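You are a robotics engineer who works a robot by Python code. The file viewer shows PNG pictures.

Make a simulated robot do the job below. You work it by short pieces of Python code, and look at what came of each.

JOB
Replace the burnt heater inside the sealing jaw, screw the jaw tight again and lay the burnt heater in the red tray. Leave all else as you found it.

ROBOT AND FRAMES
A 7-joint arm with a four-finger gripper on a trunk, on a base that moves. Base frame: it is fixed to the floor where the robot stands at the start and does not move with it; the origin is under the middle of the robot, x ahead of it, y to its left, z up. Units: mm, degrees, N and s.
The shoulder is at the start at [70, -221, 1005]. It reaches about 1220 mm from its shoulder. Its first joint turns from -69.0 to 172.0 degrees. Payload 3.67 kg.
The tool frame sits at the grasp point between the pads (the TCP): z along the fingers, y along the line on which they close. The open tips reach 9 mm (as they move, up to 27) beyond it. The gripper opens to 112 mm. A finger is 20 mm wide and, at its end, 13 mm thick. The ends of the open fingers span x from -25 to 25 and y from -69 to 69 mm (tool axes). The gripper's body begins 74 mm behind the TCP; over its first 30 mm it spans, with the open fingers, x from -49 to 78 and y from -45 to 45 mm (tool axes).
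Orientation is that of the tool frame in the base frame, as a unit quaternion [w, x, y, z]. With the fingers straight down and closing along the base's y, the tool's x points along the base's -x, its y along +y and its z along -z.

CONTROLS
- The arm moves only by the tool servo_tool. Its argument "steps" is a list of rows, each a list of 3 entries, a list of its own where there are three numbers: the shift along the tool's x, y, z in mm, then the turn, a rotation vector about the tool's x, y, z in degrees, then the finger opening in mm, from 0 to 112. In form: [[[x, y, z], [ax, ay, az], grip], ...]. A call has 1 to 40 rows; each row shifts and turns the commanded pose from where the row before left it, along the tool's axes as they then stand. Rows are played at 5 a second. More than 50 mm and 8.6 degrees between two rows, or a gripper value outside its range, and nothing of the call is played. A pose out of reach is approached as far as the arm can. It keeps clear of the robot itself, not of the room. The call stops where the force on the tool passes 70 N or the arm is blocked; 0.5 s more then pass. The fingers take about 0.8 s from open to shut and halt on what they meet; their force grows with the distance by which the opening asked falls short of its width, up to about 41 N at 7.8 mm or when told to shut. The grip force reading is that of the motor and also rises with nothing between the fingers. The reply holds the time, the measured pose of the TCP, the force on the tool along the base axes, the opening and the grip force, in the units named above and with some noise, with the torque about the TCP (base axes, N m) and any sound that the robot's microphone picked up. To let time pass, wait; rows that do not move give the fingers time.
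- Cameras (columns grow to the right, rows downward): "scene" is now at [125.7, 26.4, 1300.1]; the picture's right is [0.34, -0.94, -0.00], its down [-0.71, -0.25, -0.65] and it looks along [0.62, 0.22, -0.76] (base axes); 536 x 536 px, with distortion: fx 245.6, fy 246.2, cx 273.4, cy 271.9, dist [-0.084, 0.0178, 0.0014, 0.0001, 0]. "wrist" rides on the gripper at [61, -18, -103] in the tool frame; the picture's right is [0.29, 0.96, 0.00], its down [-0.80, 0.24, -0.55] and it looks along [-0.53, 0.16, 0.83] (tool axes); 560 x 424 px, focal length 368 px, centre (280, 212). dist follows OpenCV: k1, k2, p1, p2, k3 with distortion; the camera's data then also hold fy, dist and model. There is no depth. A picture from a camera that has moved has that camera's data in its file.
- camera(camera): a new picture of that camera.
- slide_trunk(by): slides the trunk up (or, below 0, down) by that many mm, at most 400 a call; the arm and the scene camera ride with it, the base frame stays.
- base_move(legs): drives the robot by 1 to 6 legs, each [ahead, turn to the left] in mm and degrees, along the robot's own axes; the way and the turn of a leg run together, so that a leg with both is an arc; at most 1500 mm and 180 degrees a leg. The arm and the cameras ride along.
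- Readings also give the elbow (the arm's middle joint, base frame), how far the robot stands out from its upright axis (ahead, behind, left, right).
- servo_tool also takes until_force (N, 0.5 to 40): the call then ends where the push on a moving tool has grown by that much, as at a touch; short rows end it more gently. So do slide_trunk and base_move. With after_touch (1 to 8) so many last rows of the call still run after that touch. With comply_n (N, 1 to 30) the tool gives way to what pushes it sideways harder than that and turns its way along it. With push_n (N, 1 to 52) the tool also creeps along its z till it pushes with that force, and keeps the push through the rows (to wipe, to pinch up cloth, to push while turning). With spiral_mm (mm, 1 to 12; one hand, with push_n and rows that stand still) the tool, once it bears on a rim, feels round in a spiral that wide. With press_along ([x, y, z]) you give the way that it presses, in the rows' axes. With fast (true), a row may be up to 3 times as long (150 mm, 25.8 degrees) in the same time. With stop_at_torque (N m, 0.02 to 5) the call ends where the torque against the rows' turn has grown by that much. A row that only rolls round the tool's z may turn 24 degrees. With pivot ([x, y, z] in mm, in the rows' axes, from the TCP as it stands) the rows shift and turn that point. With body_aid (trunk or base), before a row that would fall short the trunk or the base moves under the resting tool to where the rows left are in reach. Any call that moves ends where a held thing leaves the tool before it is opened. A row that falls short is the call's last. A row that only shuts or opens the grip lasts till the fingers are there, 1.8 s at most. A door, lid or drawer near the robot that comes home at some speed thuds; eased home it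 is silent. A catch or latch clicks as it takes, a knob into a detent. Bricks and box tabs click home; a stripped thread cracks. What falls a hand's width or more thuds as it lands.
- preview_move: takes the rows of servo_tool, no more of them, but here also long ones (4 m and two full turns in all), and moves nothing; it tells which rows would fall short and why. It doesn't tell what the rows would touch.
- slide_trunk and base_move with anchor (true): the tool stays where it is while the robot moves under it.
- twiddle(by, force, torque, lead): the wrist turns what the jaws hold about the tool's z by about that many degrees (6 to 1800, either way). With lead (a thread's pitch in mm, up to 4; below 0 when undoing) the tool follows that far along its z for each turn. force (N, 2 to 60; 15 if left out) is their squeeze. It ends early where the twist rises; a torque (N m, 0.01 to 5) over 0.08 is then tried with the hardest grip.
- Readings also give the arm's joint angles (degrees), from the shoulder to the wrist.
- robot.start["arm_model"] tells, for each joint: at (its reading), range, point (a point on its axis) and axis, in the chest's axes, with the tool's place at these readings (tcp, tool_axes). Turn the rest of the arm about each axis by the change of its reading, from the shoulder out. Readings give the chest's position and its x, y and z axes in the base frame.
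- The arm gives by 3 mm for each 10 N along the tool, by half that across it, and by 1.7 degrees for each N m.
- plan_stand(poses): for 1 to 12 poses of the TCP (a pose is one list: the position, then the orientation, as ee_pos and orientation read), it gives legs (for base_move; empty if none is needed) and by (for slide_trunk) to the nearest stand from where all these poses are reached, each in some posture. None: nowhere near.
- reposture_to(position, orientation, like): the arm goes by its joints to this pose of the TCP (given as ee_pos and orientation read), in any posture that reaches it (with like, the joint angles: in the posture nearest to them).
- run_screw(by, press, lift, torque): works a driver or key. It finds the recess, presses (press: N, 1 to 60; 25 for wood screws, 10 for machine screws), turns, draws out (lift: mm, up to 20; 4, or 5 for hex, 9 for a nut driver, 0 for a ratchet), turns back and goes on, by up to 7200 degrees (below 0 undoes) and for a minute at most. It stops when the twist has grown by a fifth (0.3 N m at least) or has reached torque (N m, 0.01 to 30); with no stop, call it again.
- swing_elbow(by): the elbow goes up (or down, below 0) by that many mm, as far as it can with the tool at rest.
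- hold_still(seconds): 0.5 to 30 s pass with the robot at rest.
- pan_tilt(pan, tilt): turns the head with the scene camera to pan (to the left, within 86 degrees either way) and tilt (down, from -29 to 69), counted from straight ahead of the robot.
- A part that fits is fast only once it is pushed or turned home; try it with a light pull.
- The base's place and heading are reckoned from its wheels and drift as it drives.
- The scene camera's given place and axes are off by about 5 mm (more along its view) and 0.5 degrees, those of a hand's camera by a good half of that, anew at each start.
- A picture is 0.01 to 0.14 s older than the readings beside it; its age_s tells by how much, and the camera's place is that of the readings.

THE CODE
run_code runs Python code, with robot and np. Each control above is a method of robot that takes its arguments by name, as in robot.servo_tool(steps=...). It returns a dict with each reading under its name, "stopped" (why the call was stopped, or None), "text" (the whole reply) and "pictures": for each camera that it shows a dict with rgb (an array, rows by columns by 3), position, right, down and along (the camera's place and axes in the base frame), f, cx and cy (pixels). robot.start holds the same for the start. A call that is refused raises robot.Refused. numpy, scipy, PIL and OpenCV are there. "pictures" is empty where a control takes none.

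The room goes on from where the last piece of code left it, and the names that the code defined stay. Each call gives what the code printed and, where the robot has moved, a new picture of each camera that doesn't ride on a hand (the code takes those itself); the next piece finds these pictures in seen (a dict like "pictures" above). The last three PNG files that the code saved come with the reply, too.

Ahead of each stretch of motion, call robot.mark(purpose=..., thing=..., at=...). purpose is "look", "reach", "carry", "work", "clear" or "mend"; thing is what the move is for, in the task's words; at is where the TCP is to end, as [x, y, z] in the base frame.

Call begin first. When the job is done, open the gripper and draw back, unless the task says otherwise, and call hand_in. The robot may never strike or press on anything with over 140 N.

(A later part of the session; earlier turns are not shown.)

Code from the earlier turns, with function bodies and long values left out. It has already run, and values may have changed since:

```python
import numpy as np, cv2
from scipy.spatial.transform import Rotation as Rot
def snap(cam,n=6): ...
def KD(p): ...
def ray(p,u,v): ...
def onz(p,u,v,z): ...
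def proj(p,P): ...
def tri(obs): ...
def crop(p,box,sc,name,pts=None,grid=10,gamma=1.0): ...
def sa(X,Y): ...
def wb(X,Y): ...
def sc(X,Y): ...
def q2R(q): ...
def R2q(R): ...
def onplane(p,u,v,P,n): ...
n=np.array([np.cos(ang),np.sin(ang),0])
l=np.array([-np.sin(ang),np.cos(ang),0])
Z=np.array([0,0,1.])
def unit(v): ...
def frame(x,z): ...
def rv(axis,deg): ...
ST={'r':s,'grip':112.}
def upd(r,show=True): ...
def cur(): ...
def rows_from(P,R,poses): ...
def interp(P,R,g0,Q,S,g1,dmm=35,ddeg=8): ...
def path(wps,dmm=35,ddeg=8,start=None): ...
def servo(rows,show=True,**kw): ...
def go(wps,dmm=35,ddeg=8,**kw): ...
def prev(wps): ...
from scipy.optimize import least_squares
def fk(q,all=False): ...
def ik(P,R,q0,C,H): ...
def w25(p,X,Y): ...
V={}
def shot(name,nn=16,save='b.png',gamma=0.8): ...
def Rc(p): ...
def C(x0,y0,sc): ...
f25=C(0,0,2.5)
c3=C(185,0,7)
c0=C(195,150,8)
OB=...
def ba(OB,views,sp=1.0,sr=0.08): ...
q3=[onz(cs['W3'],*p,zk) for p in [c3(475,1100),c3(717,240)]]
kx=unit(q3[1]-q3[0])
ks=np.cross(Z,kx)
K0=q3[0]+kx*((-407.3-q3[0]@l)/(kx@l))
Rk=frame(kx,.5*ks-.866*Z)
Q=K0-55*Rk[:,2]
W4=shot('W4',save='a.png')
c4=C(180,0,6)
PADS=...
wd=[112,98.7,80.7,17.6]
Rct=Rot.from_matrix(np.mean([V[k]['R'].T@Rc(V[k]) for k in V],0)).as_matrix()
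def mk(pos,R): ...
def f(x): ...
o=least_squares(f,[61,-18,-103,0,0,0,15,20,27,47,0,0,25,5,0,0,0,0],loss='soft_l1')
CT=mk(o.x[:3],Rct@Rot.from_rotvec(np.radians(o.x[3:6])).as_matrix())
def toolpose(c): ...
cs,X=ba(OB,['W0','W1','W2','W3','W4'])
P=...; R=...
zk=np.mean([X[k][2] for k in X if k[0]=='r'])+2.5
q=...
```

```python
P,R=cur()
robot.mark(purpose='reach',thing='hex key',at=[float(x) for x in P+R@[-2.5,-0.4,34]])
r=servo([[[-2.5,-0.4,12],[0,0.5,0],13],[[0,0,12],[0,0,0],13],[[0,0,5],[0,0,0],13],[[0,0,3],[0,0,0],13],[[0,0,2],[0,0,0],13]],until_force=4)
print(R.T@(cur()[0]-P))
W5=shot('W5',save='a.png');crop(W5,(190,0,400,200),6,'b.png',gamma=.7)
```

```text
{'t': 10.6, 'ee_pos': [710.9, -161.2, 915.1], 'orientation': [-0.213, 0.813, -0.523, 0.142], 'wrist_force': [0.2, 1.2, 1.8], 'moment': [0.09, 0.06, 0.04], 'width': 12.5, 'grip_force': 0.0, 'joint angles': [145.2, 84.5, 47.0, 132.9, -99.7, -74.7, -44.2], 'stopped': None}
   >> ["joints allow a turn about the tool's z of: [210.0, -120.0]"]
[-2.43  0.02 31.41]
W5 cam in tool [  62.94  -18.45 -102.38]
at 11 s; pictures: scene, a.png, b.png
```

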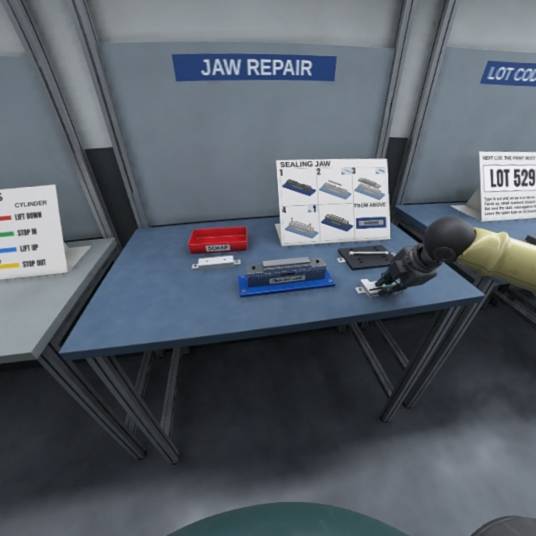

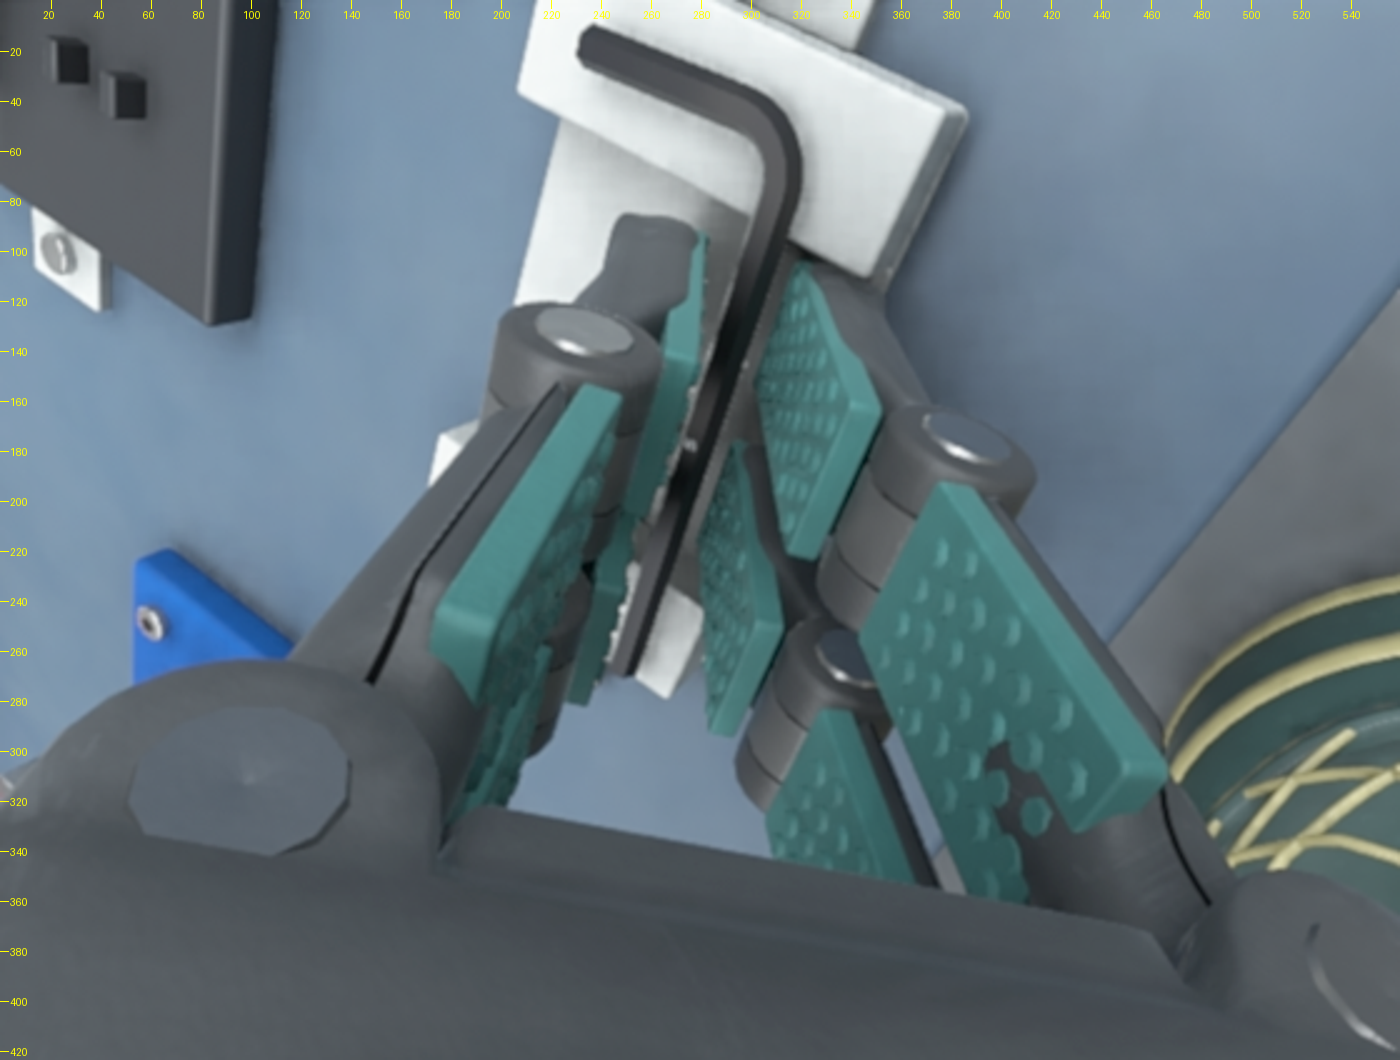

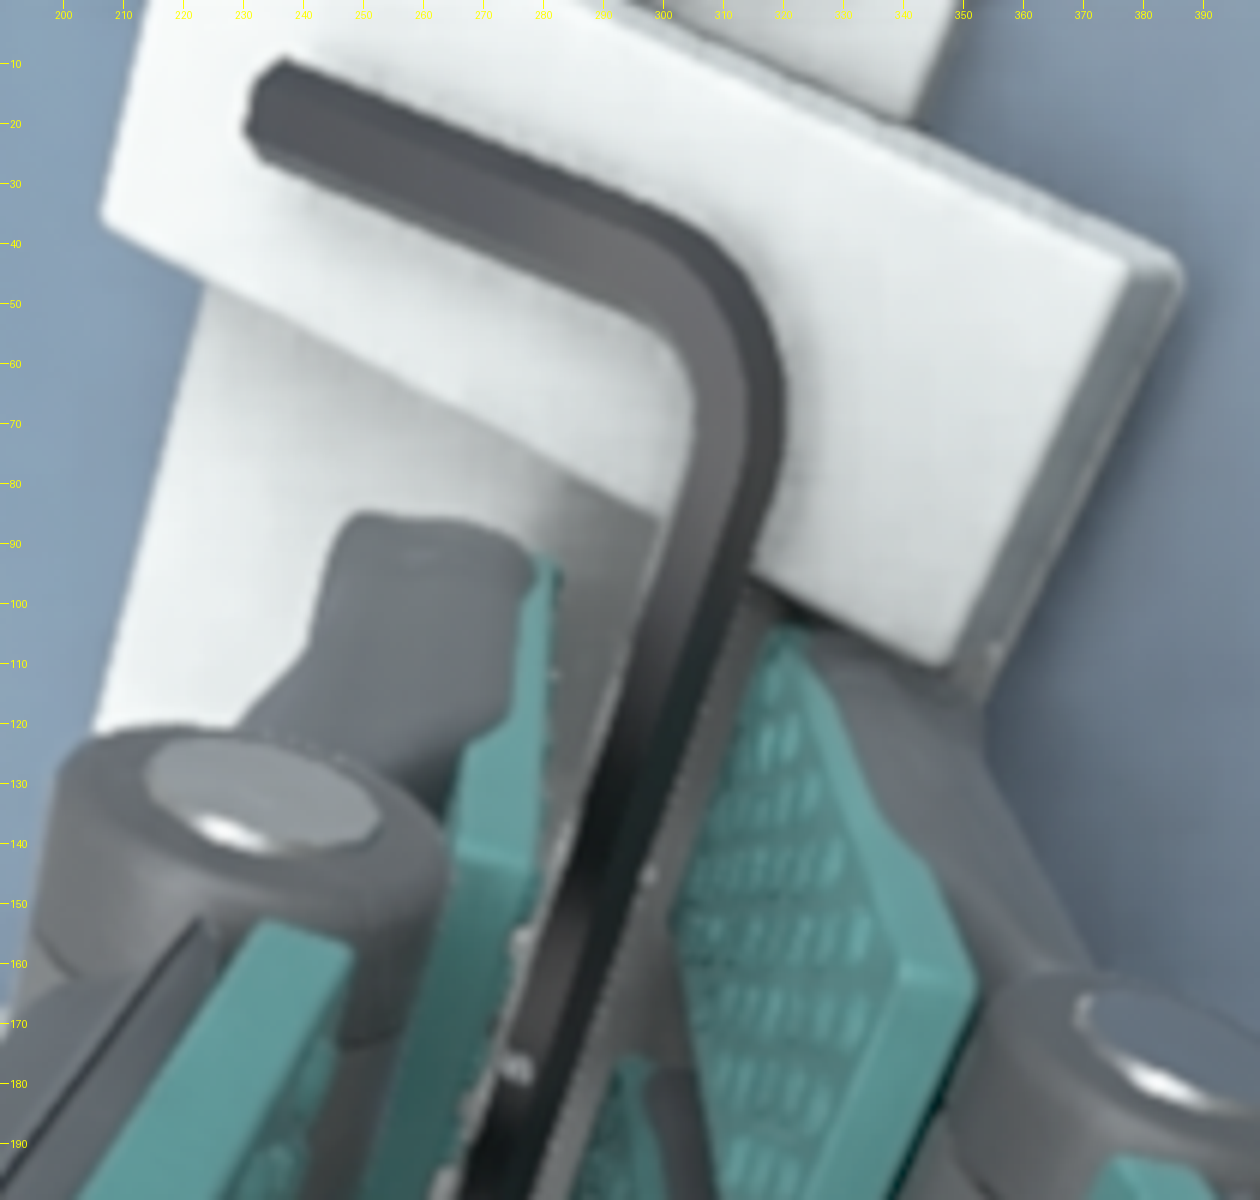

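```python
c5=C(190,0,6);W5['cx'],W5['cy']=279.5,211.5
OB['W5']={'rRiF':c5(97,222),'rRiN':c5(945,673),'rRoN':c5(1132,266),'rLoN':f25(671,699),'rLiN':f25(704,607),'bsFR':f25(148,622),'plL':f25(56,254),'ktip':f25(623,675),'kmark':c5(517,1069)}
cs,X=ba(OB,['W0','W1','W2','W3','W4','W5'])
for v in cs:
    P,R=toolpose(cs[v]);print(v,P-V[v]['P'],np.degrees(Rot.from_matrix(V[v]['R'].T@R).as_rotvec()))
for k in X:
    if k[0] in 'rk': print(k,X[k],R.T@(X[k]-P))
zk=np.mean([X[k][2] for k in X if k[0]=='r'])+2.5
for p in [f25(623,675),c5(528,1074),c5(706,545),c5(640,265),c5(265,108)]:
    q=onz(cs['W5'],*p,zk);print(q,R.T@(q-P))
```

```text
mount [ 0.61 -0.57 -0.38 -0.3   0.03  0.04] rms 0.5803752497545952
W0 [ 0.1   0.9   0.06  0.01 -0.01  0.26]
W1 [ 0.36  0.07  0.02 -0.01 -0.02  0.02]
W2 [-0.86 -0.91  0.27 -0.01  0.01 -0.04]
W3 [ 0.03  0.67 -0.11  0.01 -0.   -0.01]
W4 [ 0.08 -0.62 -0.5  -0.03  0.02  0.03]
W5 [ 0.2   0.6   0.22  0.03 -0.   -0.01]
W0 [1.62 0.54 1.82] [-0.06 -0.27 -0.5 ]
W1 [-1.35 -0.81  1.25] [-0.14 -0.13 -0.35]
W2 [-0.68 -1.72  0.98] [-0.08 -0.21 -0.09]
W3 [ 1.66 -2.91  0.72] [ 0.06 -0.14 -0.06]
W4 [ 0.44 -3.78  0.4 ] [-0.01 -0.13 -0.16]
W5 [ 1.4  -2.79 -0.36] [-0.07 -0.25 -0.26]
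kmark [ 719.73 -156.8   899.31] [-3.53 -0.88 18.21]
ktip [ 698.78 -114.23  898.39] [-50.96   0.48  18.14]
rLiF [ 754.22 -112.85  893.89] [-29.05 -41.51  47.32]
rLiN [ 698.69 -133.57  892.06] [-33.47  10.77  19.71]
rLoF [746.17 -92.06 893.94] [-51.3  -42.81  47.83]
rLoN [ 689.71 -113.9   893.  ] [-55.09  10.18  18.8 ]
rRiF [ 776.56 -168.7   893.  ] [ 31.01 -38.22  46.92]
rRiN [ 719.86 -191.4   894.03] [27.92 14.31 15.9 ]
rRoN [ 728.02 -211.63  893.54] [49.7  15.54 15.93]
[ 698.54 -111.55  895.85] [-53.51   0.94  20.78]
[ 719.4  -154.9   895.85] [-5.41  0.39 21.46]
[ 733.93 -186.48  895.85] [29.34  0.52 21.65]
[ 746.89 -193.71  895.85] [41.34 -7.06 26.04]
[ 769.83 -183.14  895.85] [ 41.33 -29.02  38.51]
at 11 s; pictures: none, as the robot has not moved
```

```python
KEYP,KEYR=cur(); KEYq=ST['r']['joint angles']
robot.mark(purpose='reach',thing='hex key',at=[float(x) for x in KEYP])
servo([[[0,0,0],[0,0,0],0]])
P,R=cur()
robot.mark(purpose='carry',thing='hex key',at=[float(x) for x in P+60*Z])
go([(P+8*Z,R,0,8),(P+60*Z,R,0,26)])
def shot(name,nn=16,save='b.png',gamma=0.8):
    p=snap('wrist',nn); P,R=cur(); p['P']=P; p['R']=R; p['q']=ST['r']['joint angles']; p['w']=ST['r']['width']; V[name]=p; p['cx'],p['cy']=279.5,211.5
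    print(name,'cam in tool',R.T@(p['position']-P))
    if save: crop(p,(0,0,560,424),2.5,save,grid=20,gamma=gamma)
    return p
W6=shot('W6',save='a.png');crop(W6,(190,0,400,200),6,'b.png',gamma=.7)
```

```text
{'t': 11.3, 'ee_pos': [711.2, -161.3, 914.7], 'orientation': [-0.213, 0.814, -0.522, 0.142], 'wrist_force': [0.3, 0.4, 1.9], 'moment': [-0.02, -0.07, 0.03], 'width': 5.7, 'grip_force': 39.9, 'joint angles': [145.2, 84.5, 46.9, 132.9, -99.8, -74.7, -44.3], 'stopped': None}
   >> ['mean force: [-0.2, 0.0, 1.51]', "joints allow a turn about the tool's z of: [210.0, -120.0]"]
{'t': 12.5, 'ee_pos': [712.8, -161.1, 974.5], 'orientation': [-0.214, 0.813, -0.523, 0.141], 'wrist_force': [0.2, 0.9, 0.1], 'moment': [0.0, 0.02, 0.02], 'width': 0.1, 'grip_force': 29.6, 'joint angles': [149.2, 82.4, 49.9, 130.7, -93.4, -78.6, -45.7], 'stopped': 'stopped in row 3: the held thing left the tool; the commanded pose is now the measured one'}
   >> ["joints allow a turn about the tool's z of: [210.0, -120.0]", 'stopped in row 3: the held thing left the tool; the commanded pose is now the measured one']
W6 cam in tool [  61.99  -16.6  -102.05]
at 13 s; pictures: scene, a.png, b.png
```

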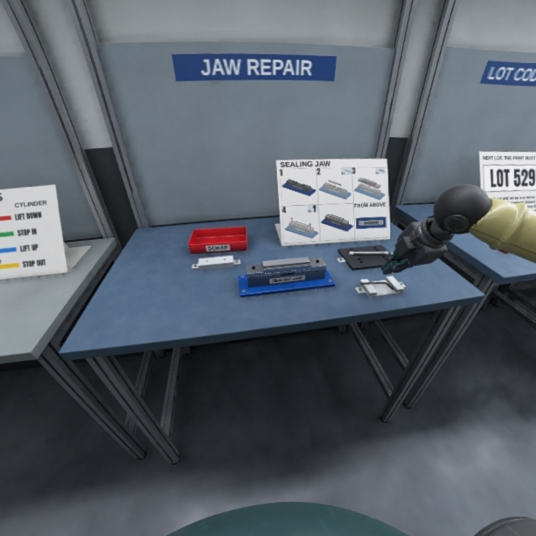

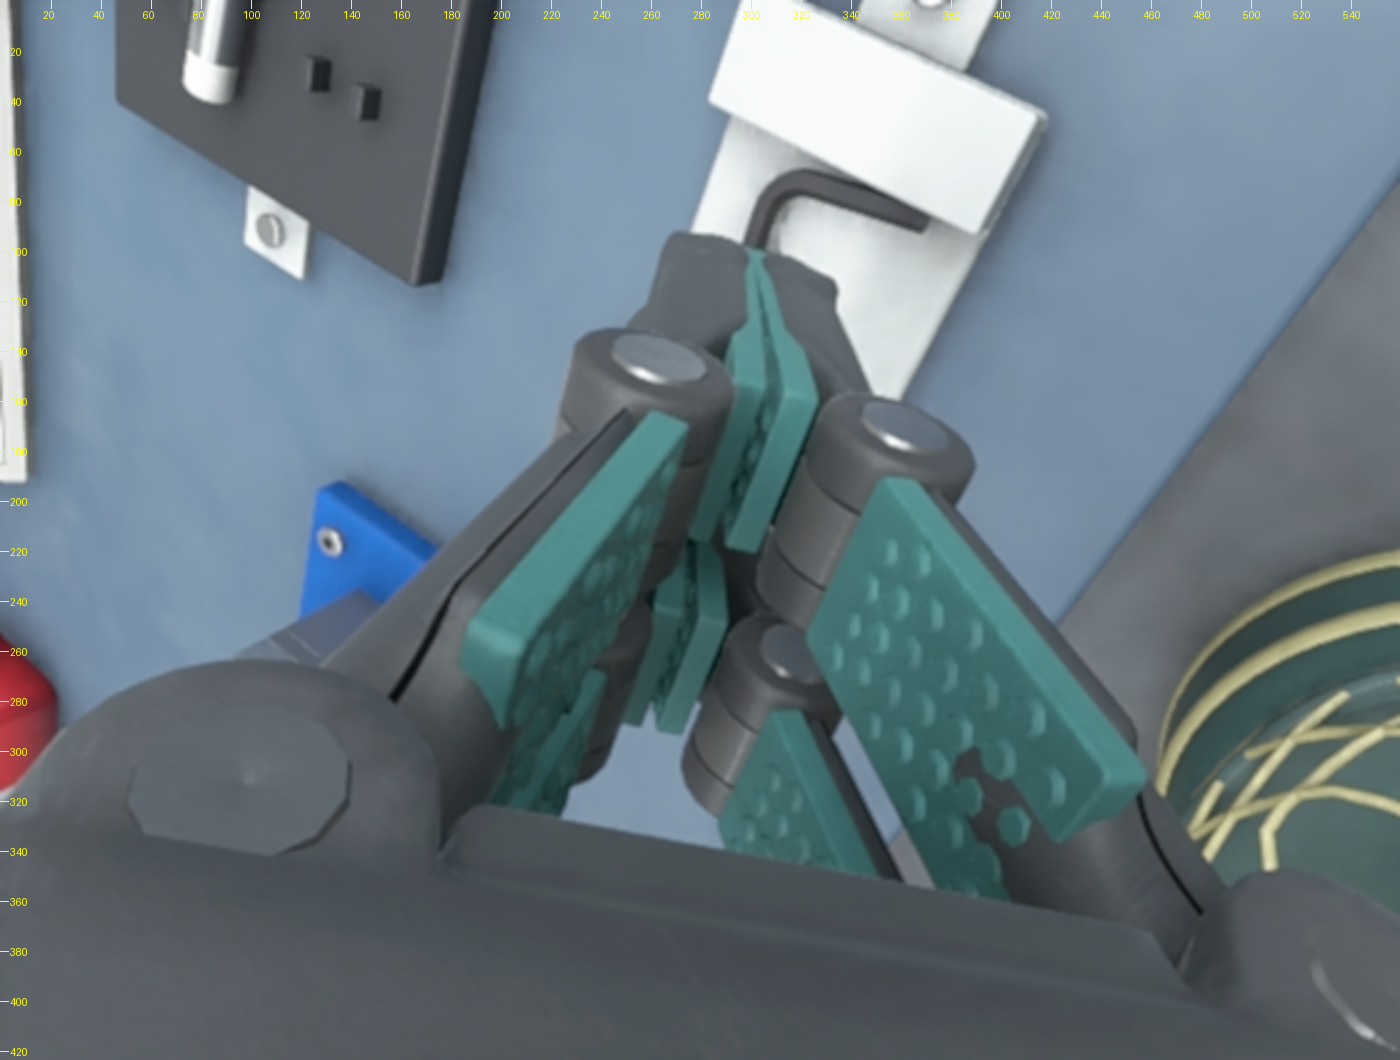

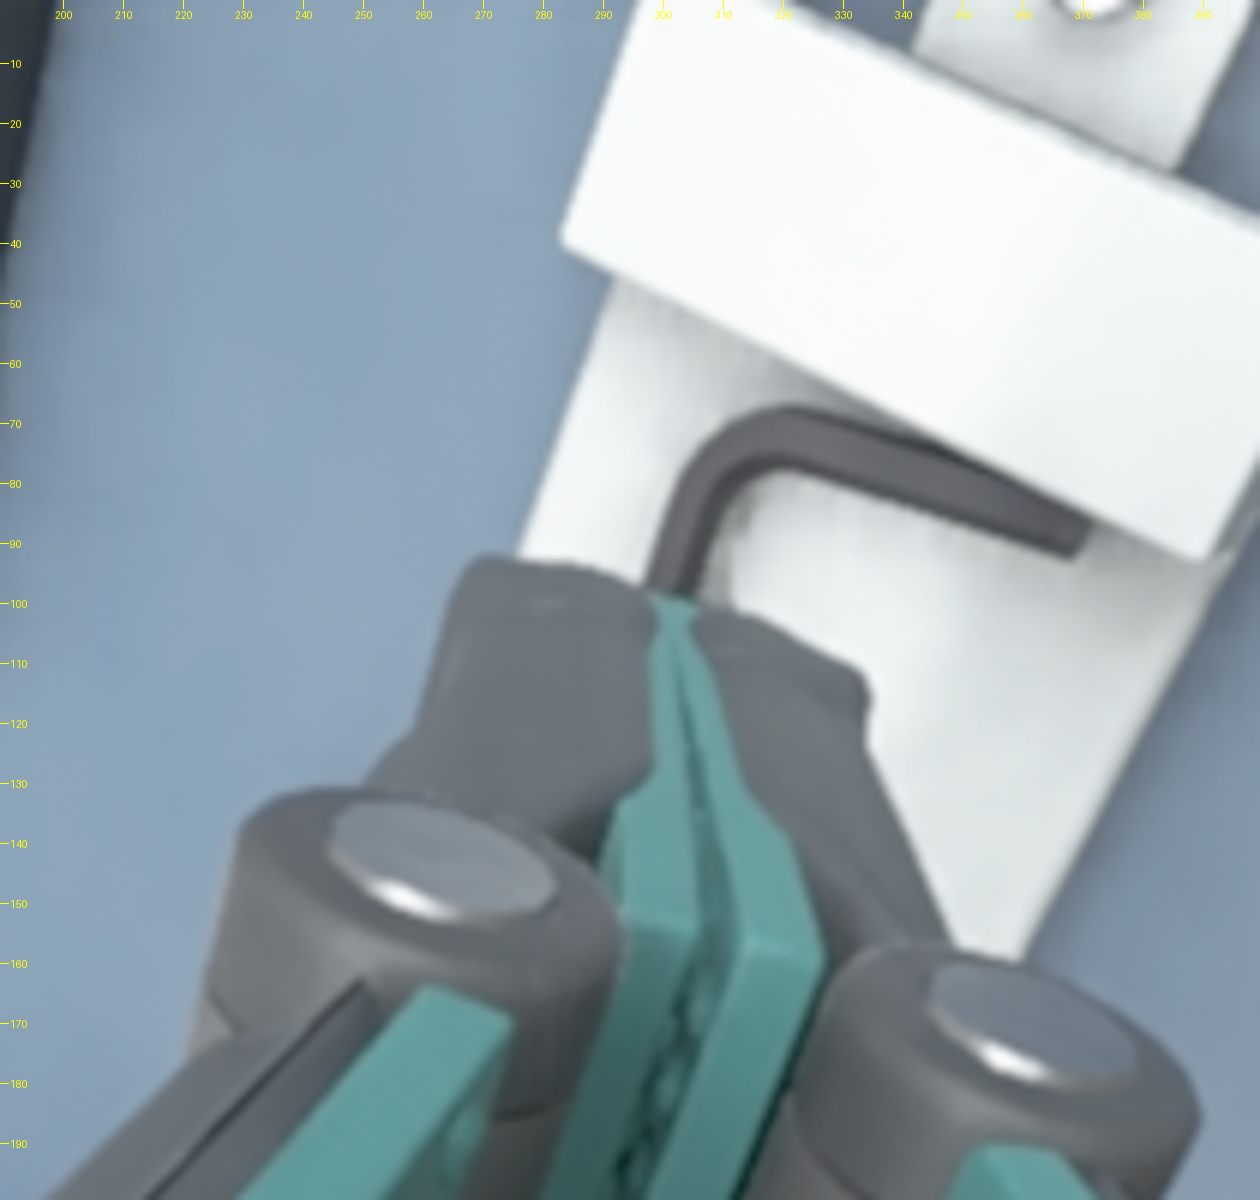

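```python
def nl(a,b,z): return a*n+b*l+z*Z
def tonl(p): p=np.array(p); return np.array([p@n,p@l,p[2]])
Rd=frame(-l,-Z)
Q=nl(647,-392,965)
robot.mark(purpose='mend',thing='hex key',at=[float(x) for x in Q])
ST['grip']=20
go([(Q,Rd,50)]); W7=shot('W7',save='a.png');crop(W7,(170,0,400,260),5,'b.png',gamma=1)
```

```text
{'t': 14.0, 'ee_pos': [743.5, -133.2, 964.6], 'orientation': [0.001, 0.824, -0.566, -0.001], 'wrist_force': [-0.9, 1.0, -0.3], 'moment': [0.02, 0.03, 0.0], 'width': 49.6, 'grip_force': 0.1, 'joint angles': [142.3, 63.6, 47.2, 112.3, -68.5, -88.1, -49.7], 'stopped': None}
   >> ["joints allow a turn about the tool's z of: [300.0, -120.0]"]
W7 cam in tool [  62.91  -18.58 -102.68]
at 14 s; pictures: scene, a.png, b.png
```

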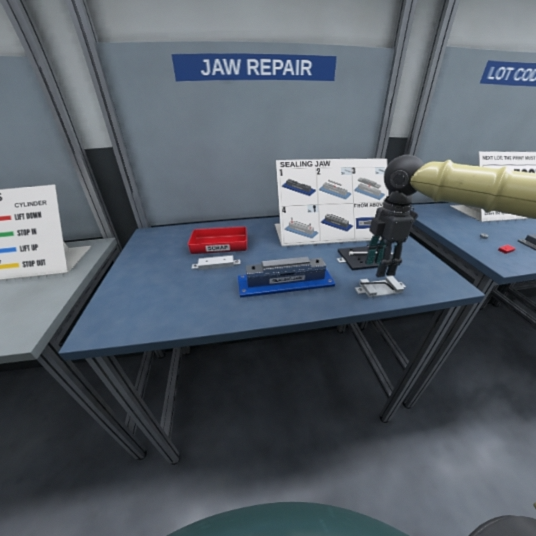

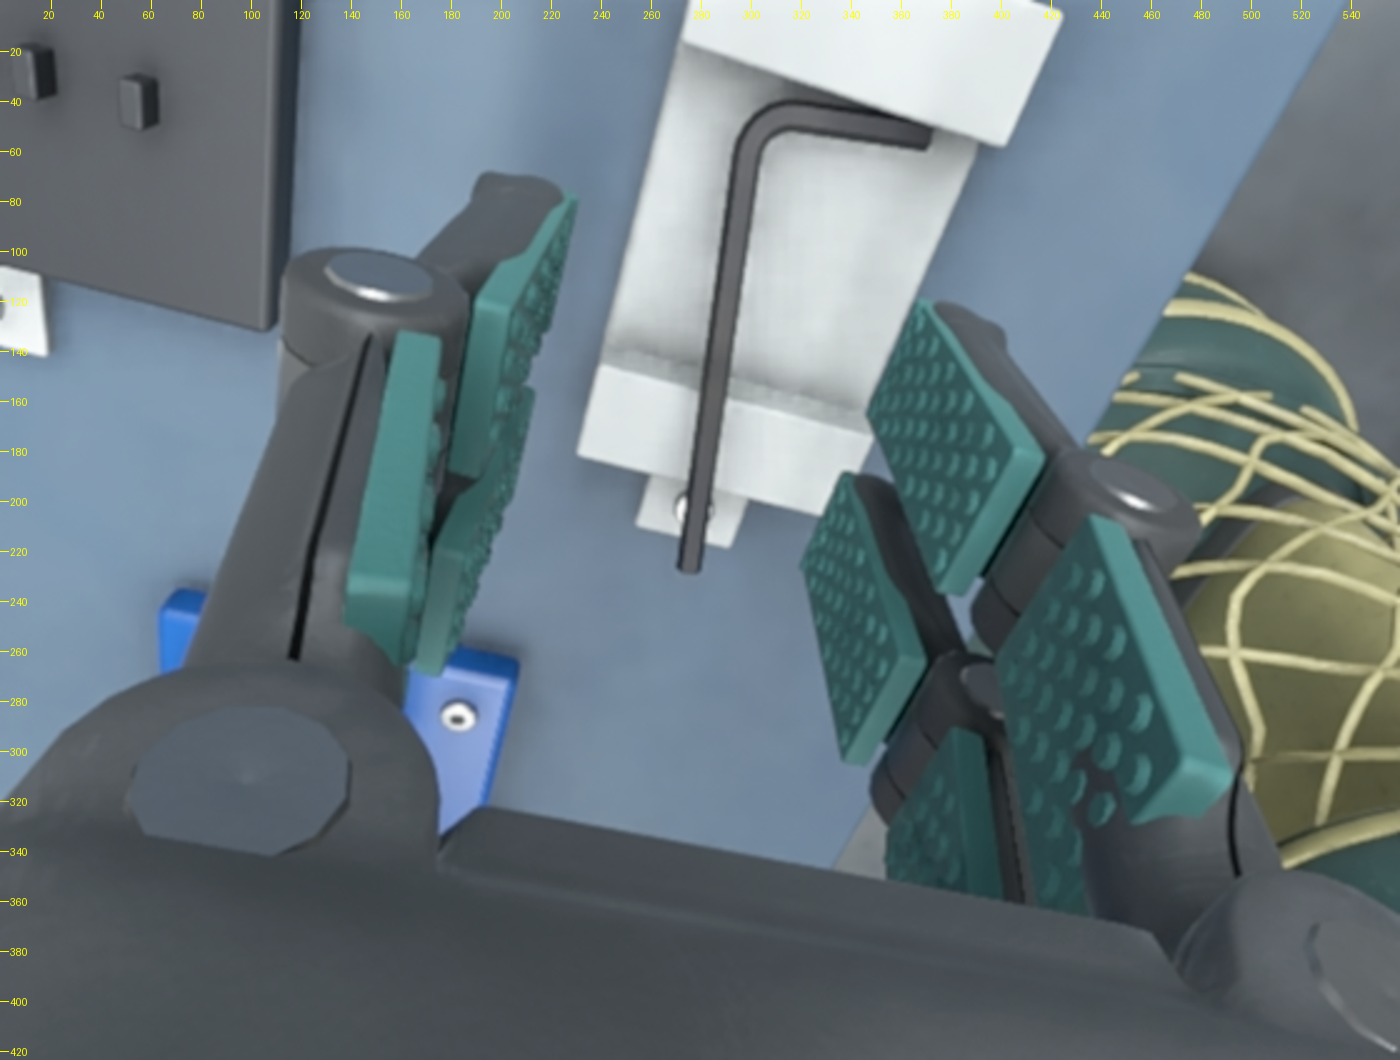

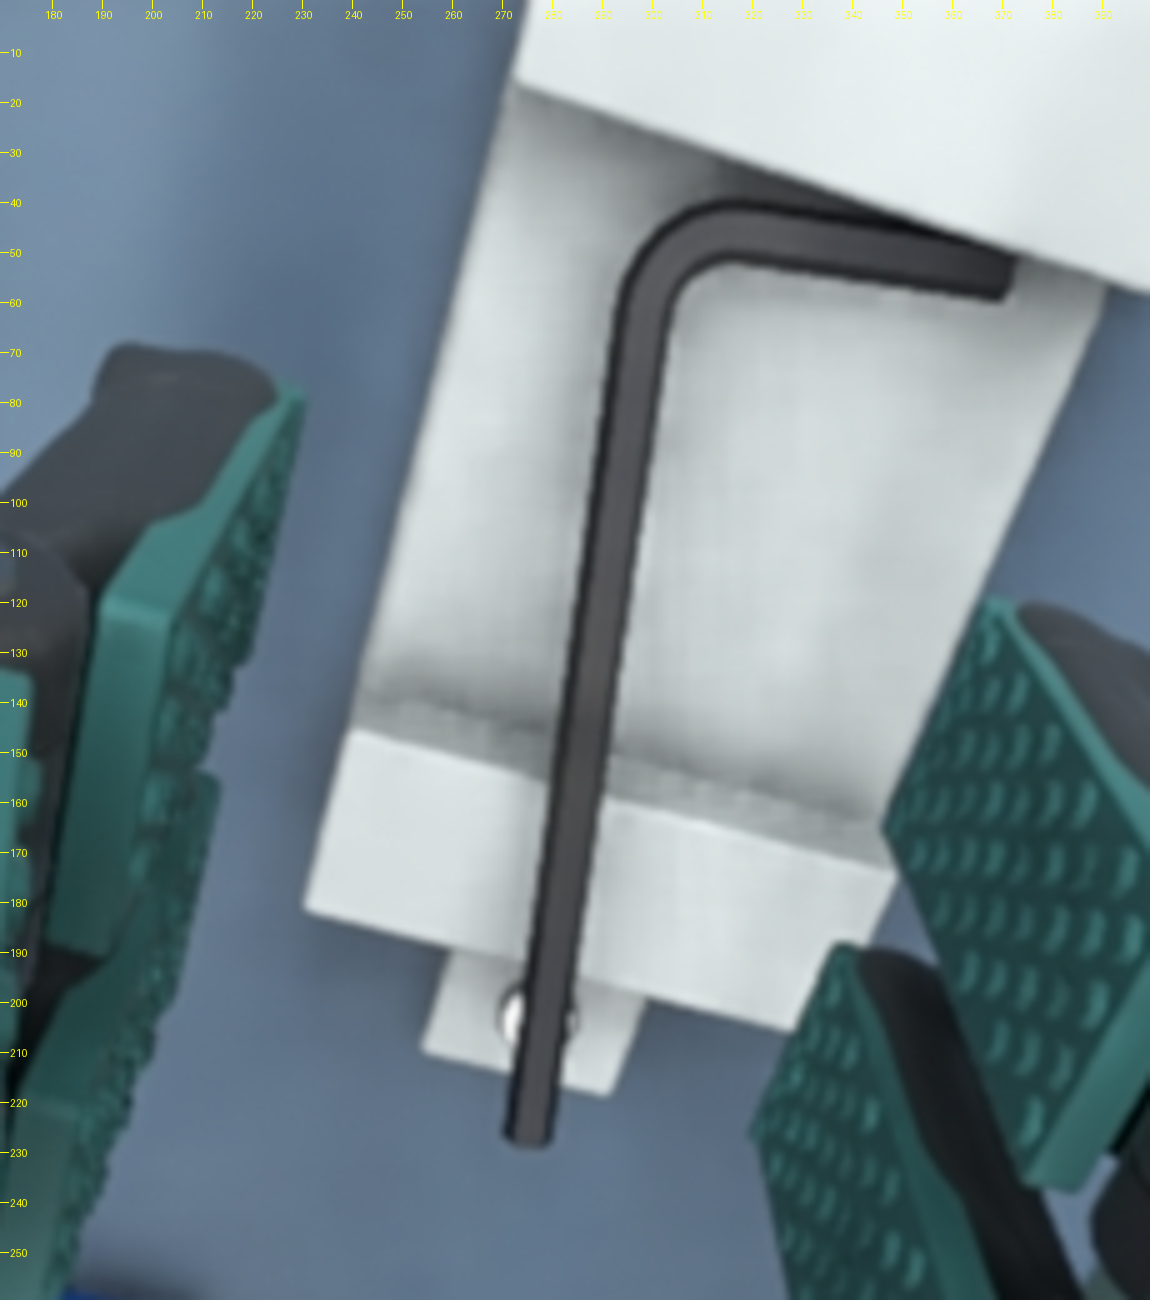

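```python
c7=C(170,0,5);c6=C(190,0,6)
OB['W6']={'rRiF':c6(557,243),'rRiN':c6(1205,567),'rRoN':f25(1039,117),'bsFR':f25(328,541),'plL':f25(270,231)}
OB['W7']={'rRiF':c7(513,78),'rRiN':f25(1004,149),'rRoN':f25(1065,13),'rLiF':c7(352,728),'rLiN':c7(899,876),'rLoF':c7(301,910),'tLF':c7(419,1051),'tLN':c7(612,1097),'bsNR':f25(457,718)}
cs,X=ba(OB,['W0','W1','W2','W3','W4','W5','W6','W7'])
for v in cs:
    P,R=toolpose(cs[v]);print(v,P-V[v]['P'],np.degrees(Rot.from_matrix(V[v]['R'].T@R).as_rotvec()))
for k in X: print(k,tonl(X[k]),R.T@(X[k]-P))
zp=np.mean([X[k][2] for k in X if k[0]=='r'])
A=onz(cs['W7'],*c7(578,800),zp+2.6); S1_=onz(cs['W7'],*c7(745,231),zp-12+2.8);S2_=onz(cs['W7'],*c7(1010,270),zp-12+2.8)
print(tonl(A),tonl(S1_),tonl(S2_))
sd=unit(S2_-S1_); 
o,d=ray(cs['W7'],*c7(578,800));o,d2=ray(cs['W7'],*c7(640,330));pn=np.cross(d,d2)
B=S1_+sd*((o-S1_)@pn)/(sd@pn); ld=unit(A-B); print('corner',tonl(B),'ld',tonl(ld),ld@sd,np.linalg.norm(S2_-B))
o,d=ray(cs['W7'],*c7(527,1143)); t=np.linalg.lstsq(np.array([ld,-d]).T,o-B,rcond=None)[0];print(t,tonl(B+t[0]*ld))
```

```text
mount [-0.36  0.05 -2.44 -0.24  0.09  0.02] rms 0.6572804051018143
W0 [ 0.83  1.17 -0.33  0.01 -0.    0.16]
W1 [ 0.37  0.11  0.06 -0.01 -0.03  0.01]
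W2 [-1.07 -0.95  0.11 -0.01  0.02 -0.05]
W3 [-0.26  0.58 -0.42 -0.    0.01 -0.04]
W4 [-0.26 -0.9  -0.56 -0.05  0.04  0.03]
W5 [-0.1   0.25  0.16  0.01  0.01 -0.01]
W6 [ 0.74  0.2   1.4   0.02 -0.01  0.01]
W7 [ 0.36  0.24  0.06  0.02 -0.01  0.04]
W0 [ 1.92 -0.31  3.41] [-0.08 -0.2  -0.45]
W1 [-1.38 -1.89  3.28] [-0.16 -0.07 -0.4 ]
W2 [-0.71 -2.55  2.95] [-0.1  -0.14 -0.14]
W3 [ 1.48 -3.5   2.63] [ 0.03 -0.05 -0.09]
W4 [ 0.18 -4.56  2.55] [-0.05 -0.05 -0.21]
W5 [ 1.17 -3.62  1.79] [-0.11 -0.18 -0.32]
W6 [ 0.26 -3.48  1.74] [-0.17 -0.14 -0.32]
W7 [ 2.36 -3.38  1.91] [-0.13 -0.12 -0.27]
bsFR [ 740.43 -267.22  895.71] [-126.9   -94.07   70.67]
bsNR [ 675.93 -267.69  895.74] [-126.76  -29.57   70.96]
jFR [ 727.24 -255.03  940.11] [-139.28  -80.72   26.36]
jNR [ 686.8  -255.63  940.17] [-138.89  -40.29   26.51]
jnr [ 686.69 -210.71  941.22] [-183.81  -40.4    25.58]
kmark [ 615.15 -405.09  901.55] [10.3  31.95 65.1 ]
ktip [ 610.82 -357.95  900.63] [-36.85  36.03  66.16]
plL [ 786.27 -349.61  887.95] [ -44.26 -139.52   77.98]
rLiF [ 662.93 -376.45  896.1 ] [-18.07 -16.    70.38]
rLiN [ 603.31 -376.71  895.64] [-18.12  43.62  71.14]
rLoF [ 663.16 -354.19  895.78] [-40.33 -16.35  70.76]
rLoN [ 602.48 -354.4   895.24] [-40.43  44.33  71.6 ]
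rRiF [ 663.45 -436.79  895.89] [ 42.26 -16.21  70.43]
rRiN [ 603.3  -437.06  894.9 ] [42.23 43.93 71.72]
rRoN [ 603.55 -459.07  894.85] [64.24 43.8  71.71]
tLF [ 644.93 -332.09  883.7 ] [-62.49   1.71  82.99]
tLN [ 620.52 -332.23  883.38] [-62.47  26.12  83.43]
[ 638.89 -376.29  898.09] [ 639.41 -430.32  886.29] [ 614.61 -434.28  886.29]
corner [ 647.71 -428.99  886.29] ld [-0.16  0.96  0.22] 0.007198519086969596 33.522687490575954
[ 93.5  202.71] [ 632.63 -338.95  906.45]
at 14 s; pictures: none, as the robot has not moved
```

```python
Pv,Rv_=toolpose(cs['W7'])
Rg=frame(-ld,-Z+ld*ld[2]); Pg=B+81*ld-Rg@np.array([25,0,15.5])
off=cur()[0]-Pv
robot.mark(purpose='mend',thing='hex key',at=[float(x) for x in Pg+off])
rows=path([(Pg-22*Rg[:,2],Rg,15)],dmm=25,start=(Pv,Rv_)); servo(rows)
servo([[[0,0,12],[0,0,0],15],[[0,0,10],[0,0,0],15]],until_force=4)
print(cur()[0]-off-Pg)
W8=shot('W8',save='a.png')
```

```text
{'t': 15.1, 'ee_pos': [707.1, -83.7, 945.1], 'orientation': [-0.055, 0.862, -0.496, -0.09], 'wrist_force': [-0.3, -0.7, 0.5], 'moment': [0.01, 0.0, 0.02], 'width': 15.0, 'grip_force': 0.1, 'joint angles': [137.9, 65.2, 50.9, 115.3, -61.2, -80.6, -56.8], 'stopped': None}
   >> ["joints allow a turn about the tool's z of: [320.0, -120.0]"]
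{'t': 16.3, 'ee_pos': [704.6, -79.5, 921.5], 'orientation': [-0.056, 0.862, -0.496, -0.09], 'wrist_force': [-0.3, 0.0, 0.1], 'moment': [0.04, 0.03, -0.02], 'width': 15.0, 'grip_force': 0.0, 'joint angles': [136.8, 65.1, 49.9, 116.4, -62.5, -78.3, -56.3], 'stopped': None}
   >> ["joints allow a turn about the tool's z of: [320.0, -120.0]"]
[-0.62 -0.8  -0.87]
W8 cam in tool [  61.89  -18.95 -104.04]
at 16 s; pictures: scene, a.png
```

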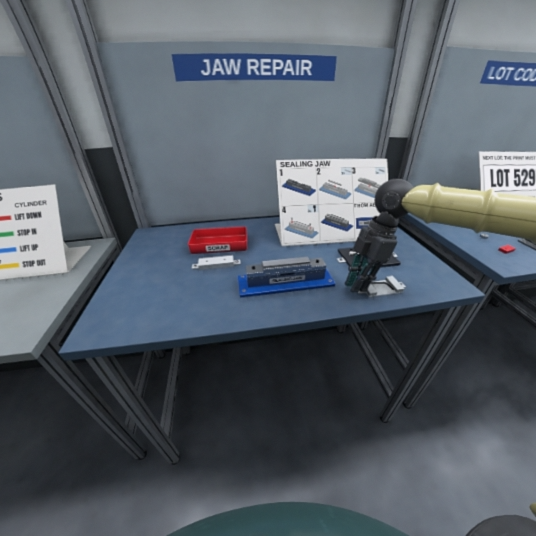

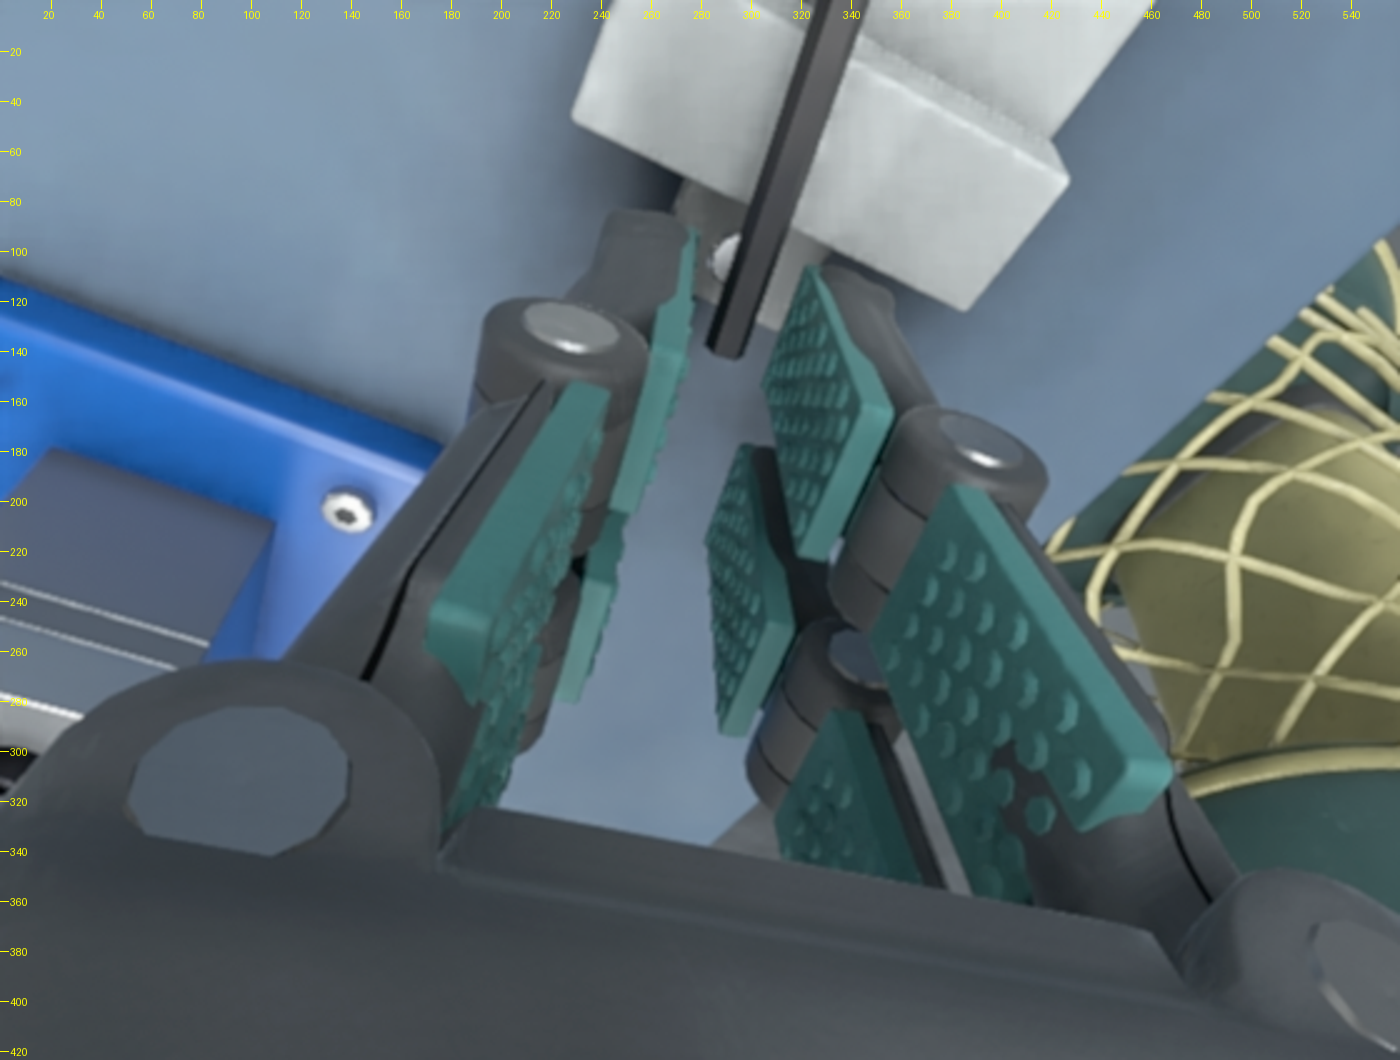

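```python
def pnp(p,obs,X,prior=None,sr=0.15):
    R0_=Rc(p)@Rot.from_rotvec(np.radians(MOUNT[3:])).as_matrix();P0_=p['position']+Rc(p)@MOUNT[:3]
    def cam(x):
        c=dict(p);c['position']=P0_+x[:3];c['right'],c['down'],c['along']=(Rot.from_rotvec(np.radians(x[3:])).as_matrix()@R0_).T;return c
    f=lambda x:np.r_[((proj(cam(x),[X[k] for k in obs])-list(obs.values()))/.5).ravel(),x[:3]/2,x[3:]/sr]
    o=least_squares(f,np.zeros(6),loss='soft_l1');print('pnp',o.x,np.sqrt(np.mean(o.fun**2)));return cam(o.x)
MOUNT=np.array([-0.36,0.05,-2.44,-0.24,0.09,0.02])
OB['W8']={'rLoF':f25(570,118),'rLoN':f25(964,314),'rLiN':f25(1071,180),'bsNR':f25(345,515)}
c=pnp(W8,OB['W8'],X);Pv,Rv_=toolpose(c);print(Rv_.T@(B+93.5*ld-Pv),Rv_.T@ld)
servo([[[0,0,0],[0,0,0],0],[[0,0,0],[0,0,0],0]])
a=snap('wrist',2);crop(a,(230,0,380,180),5,'a.png',gamma=.7)
upd(robot.hold_still(seconds=1))
a=snap('wrist',4);crop(a,(230,0,380,180),5,'b.png',gamma=.7)
```

```text
pnp [-0.21  0.09  0.21 -0.08 -0.01  0.11] 0.8698778214055811
[12.75 -0.41 15.46] [-1. -0. -0.]
{'t': 17.1, 'ee_pos': [706.3, -79.3, 922.6], 'orientation': [-0.056, 0.862, -0.496, -0.09], 'wrist_force': [0.1, 0.5, -0.5], 'moment': [0.0, 0.03, 0.05], 'width': 5.5, 'grip_force': 38.8, 'joint angles': [136.8, 65.1, 49.9, 116.3, -62.4, -78.3, -56.4], 'stopped': None}
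   >> ['mean force: [0.21, -0.19, 0.04]', "joints allow a turn about the tool's z of: [320.0, -120.0]"]
{'t': 18.1, 'ee_pos': [706.3, -79.3, 922.6], 'orientation': [-0.056, 0.862, -0.496, -0.09], 'wrist_force': [1.0, 0.8, -0.3], 'moment': [0.01, -0.01, -0.01], 'width': 5.5, 'grip_force': 39.1, 'joint angles': [136.8, 65.1, 49.9, 116.3, -62.4, -78.3, -56.4], 'stopped': None}
   >> ['mean force: [0.04, 0.01, -0.03]']
at 18 s; pictures: scene, a.png, b.png
```

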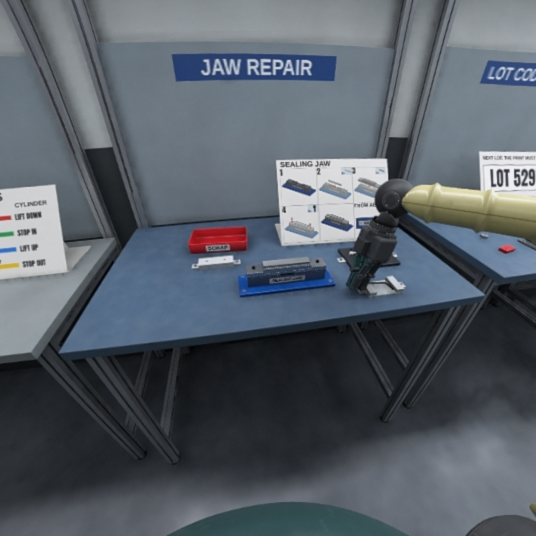

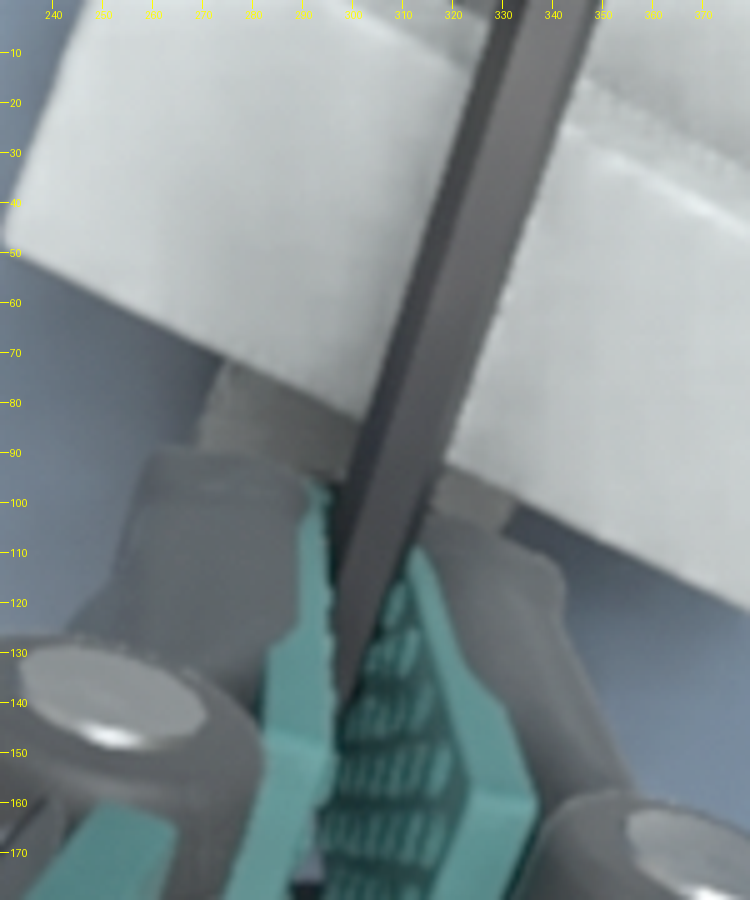

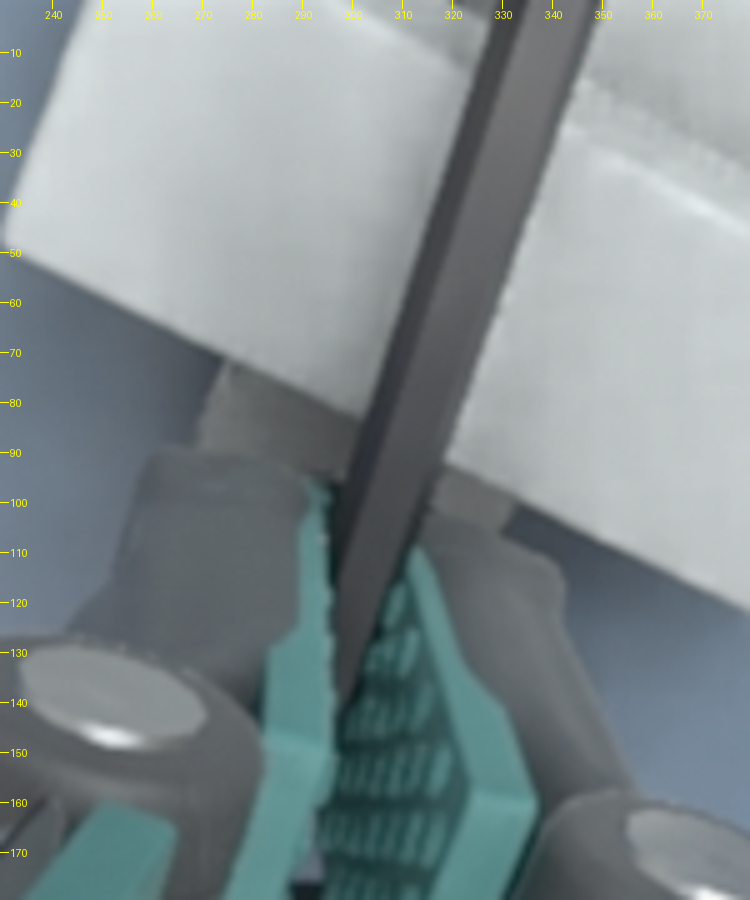

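```python
CMD={'P':Pv.copy(),'R':Rv_.copy()}
def mv(wps,dmm=35,ddeg=8,**kw):
    rows=path(wps,dmm,ddeg,start=(CMD['P'],CMD['R']))
    r=servo(rows,**kw); CMD['P'],CMD['R']=np.array(wps[-1][0],float),wps[-1][1]
    return r
def mark(p,t,at): robot.mark(purpose=p,thing=t,at=[float(x) for x in at])
mark('mend','hex key',CMD['P']+16*Z)
mv([(CMD['P']+16*Z+1*l,CMD['R'],0)],dmm=4)
a=shot('W9',save=None);crop(a,(230,0,380,180),5,'a.png',gamma=.7)
S=snap('scene',12);crop(S,(335,250,415,305),12,'b.png')
```

```text
{'t': 19.5, 'ee_pos': [706.5, -78.3, 937.9], 'orientation': [-0.056, 0.862, -0.496, -0.09], 'wrist_force': [0.1, 0.7, -1.1], 'moment': [-0.03, 0.02, -0.02], 'width': 5.5, 'grip_force': 38.9, 'joint angles': [137.9, 64.7, 50.3, 115.7, -61.2, -79.4, -56.5], 'stopped': None}
   >> ["joints allow a turn about the tool's z of: [320.0, -120.0]"]
W9 cam in tool [  61.85  -18.02 -103.32]
at 20 s; pictures: scene, a.png, b.png
```

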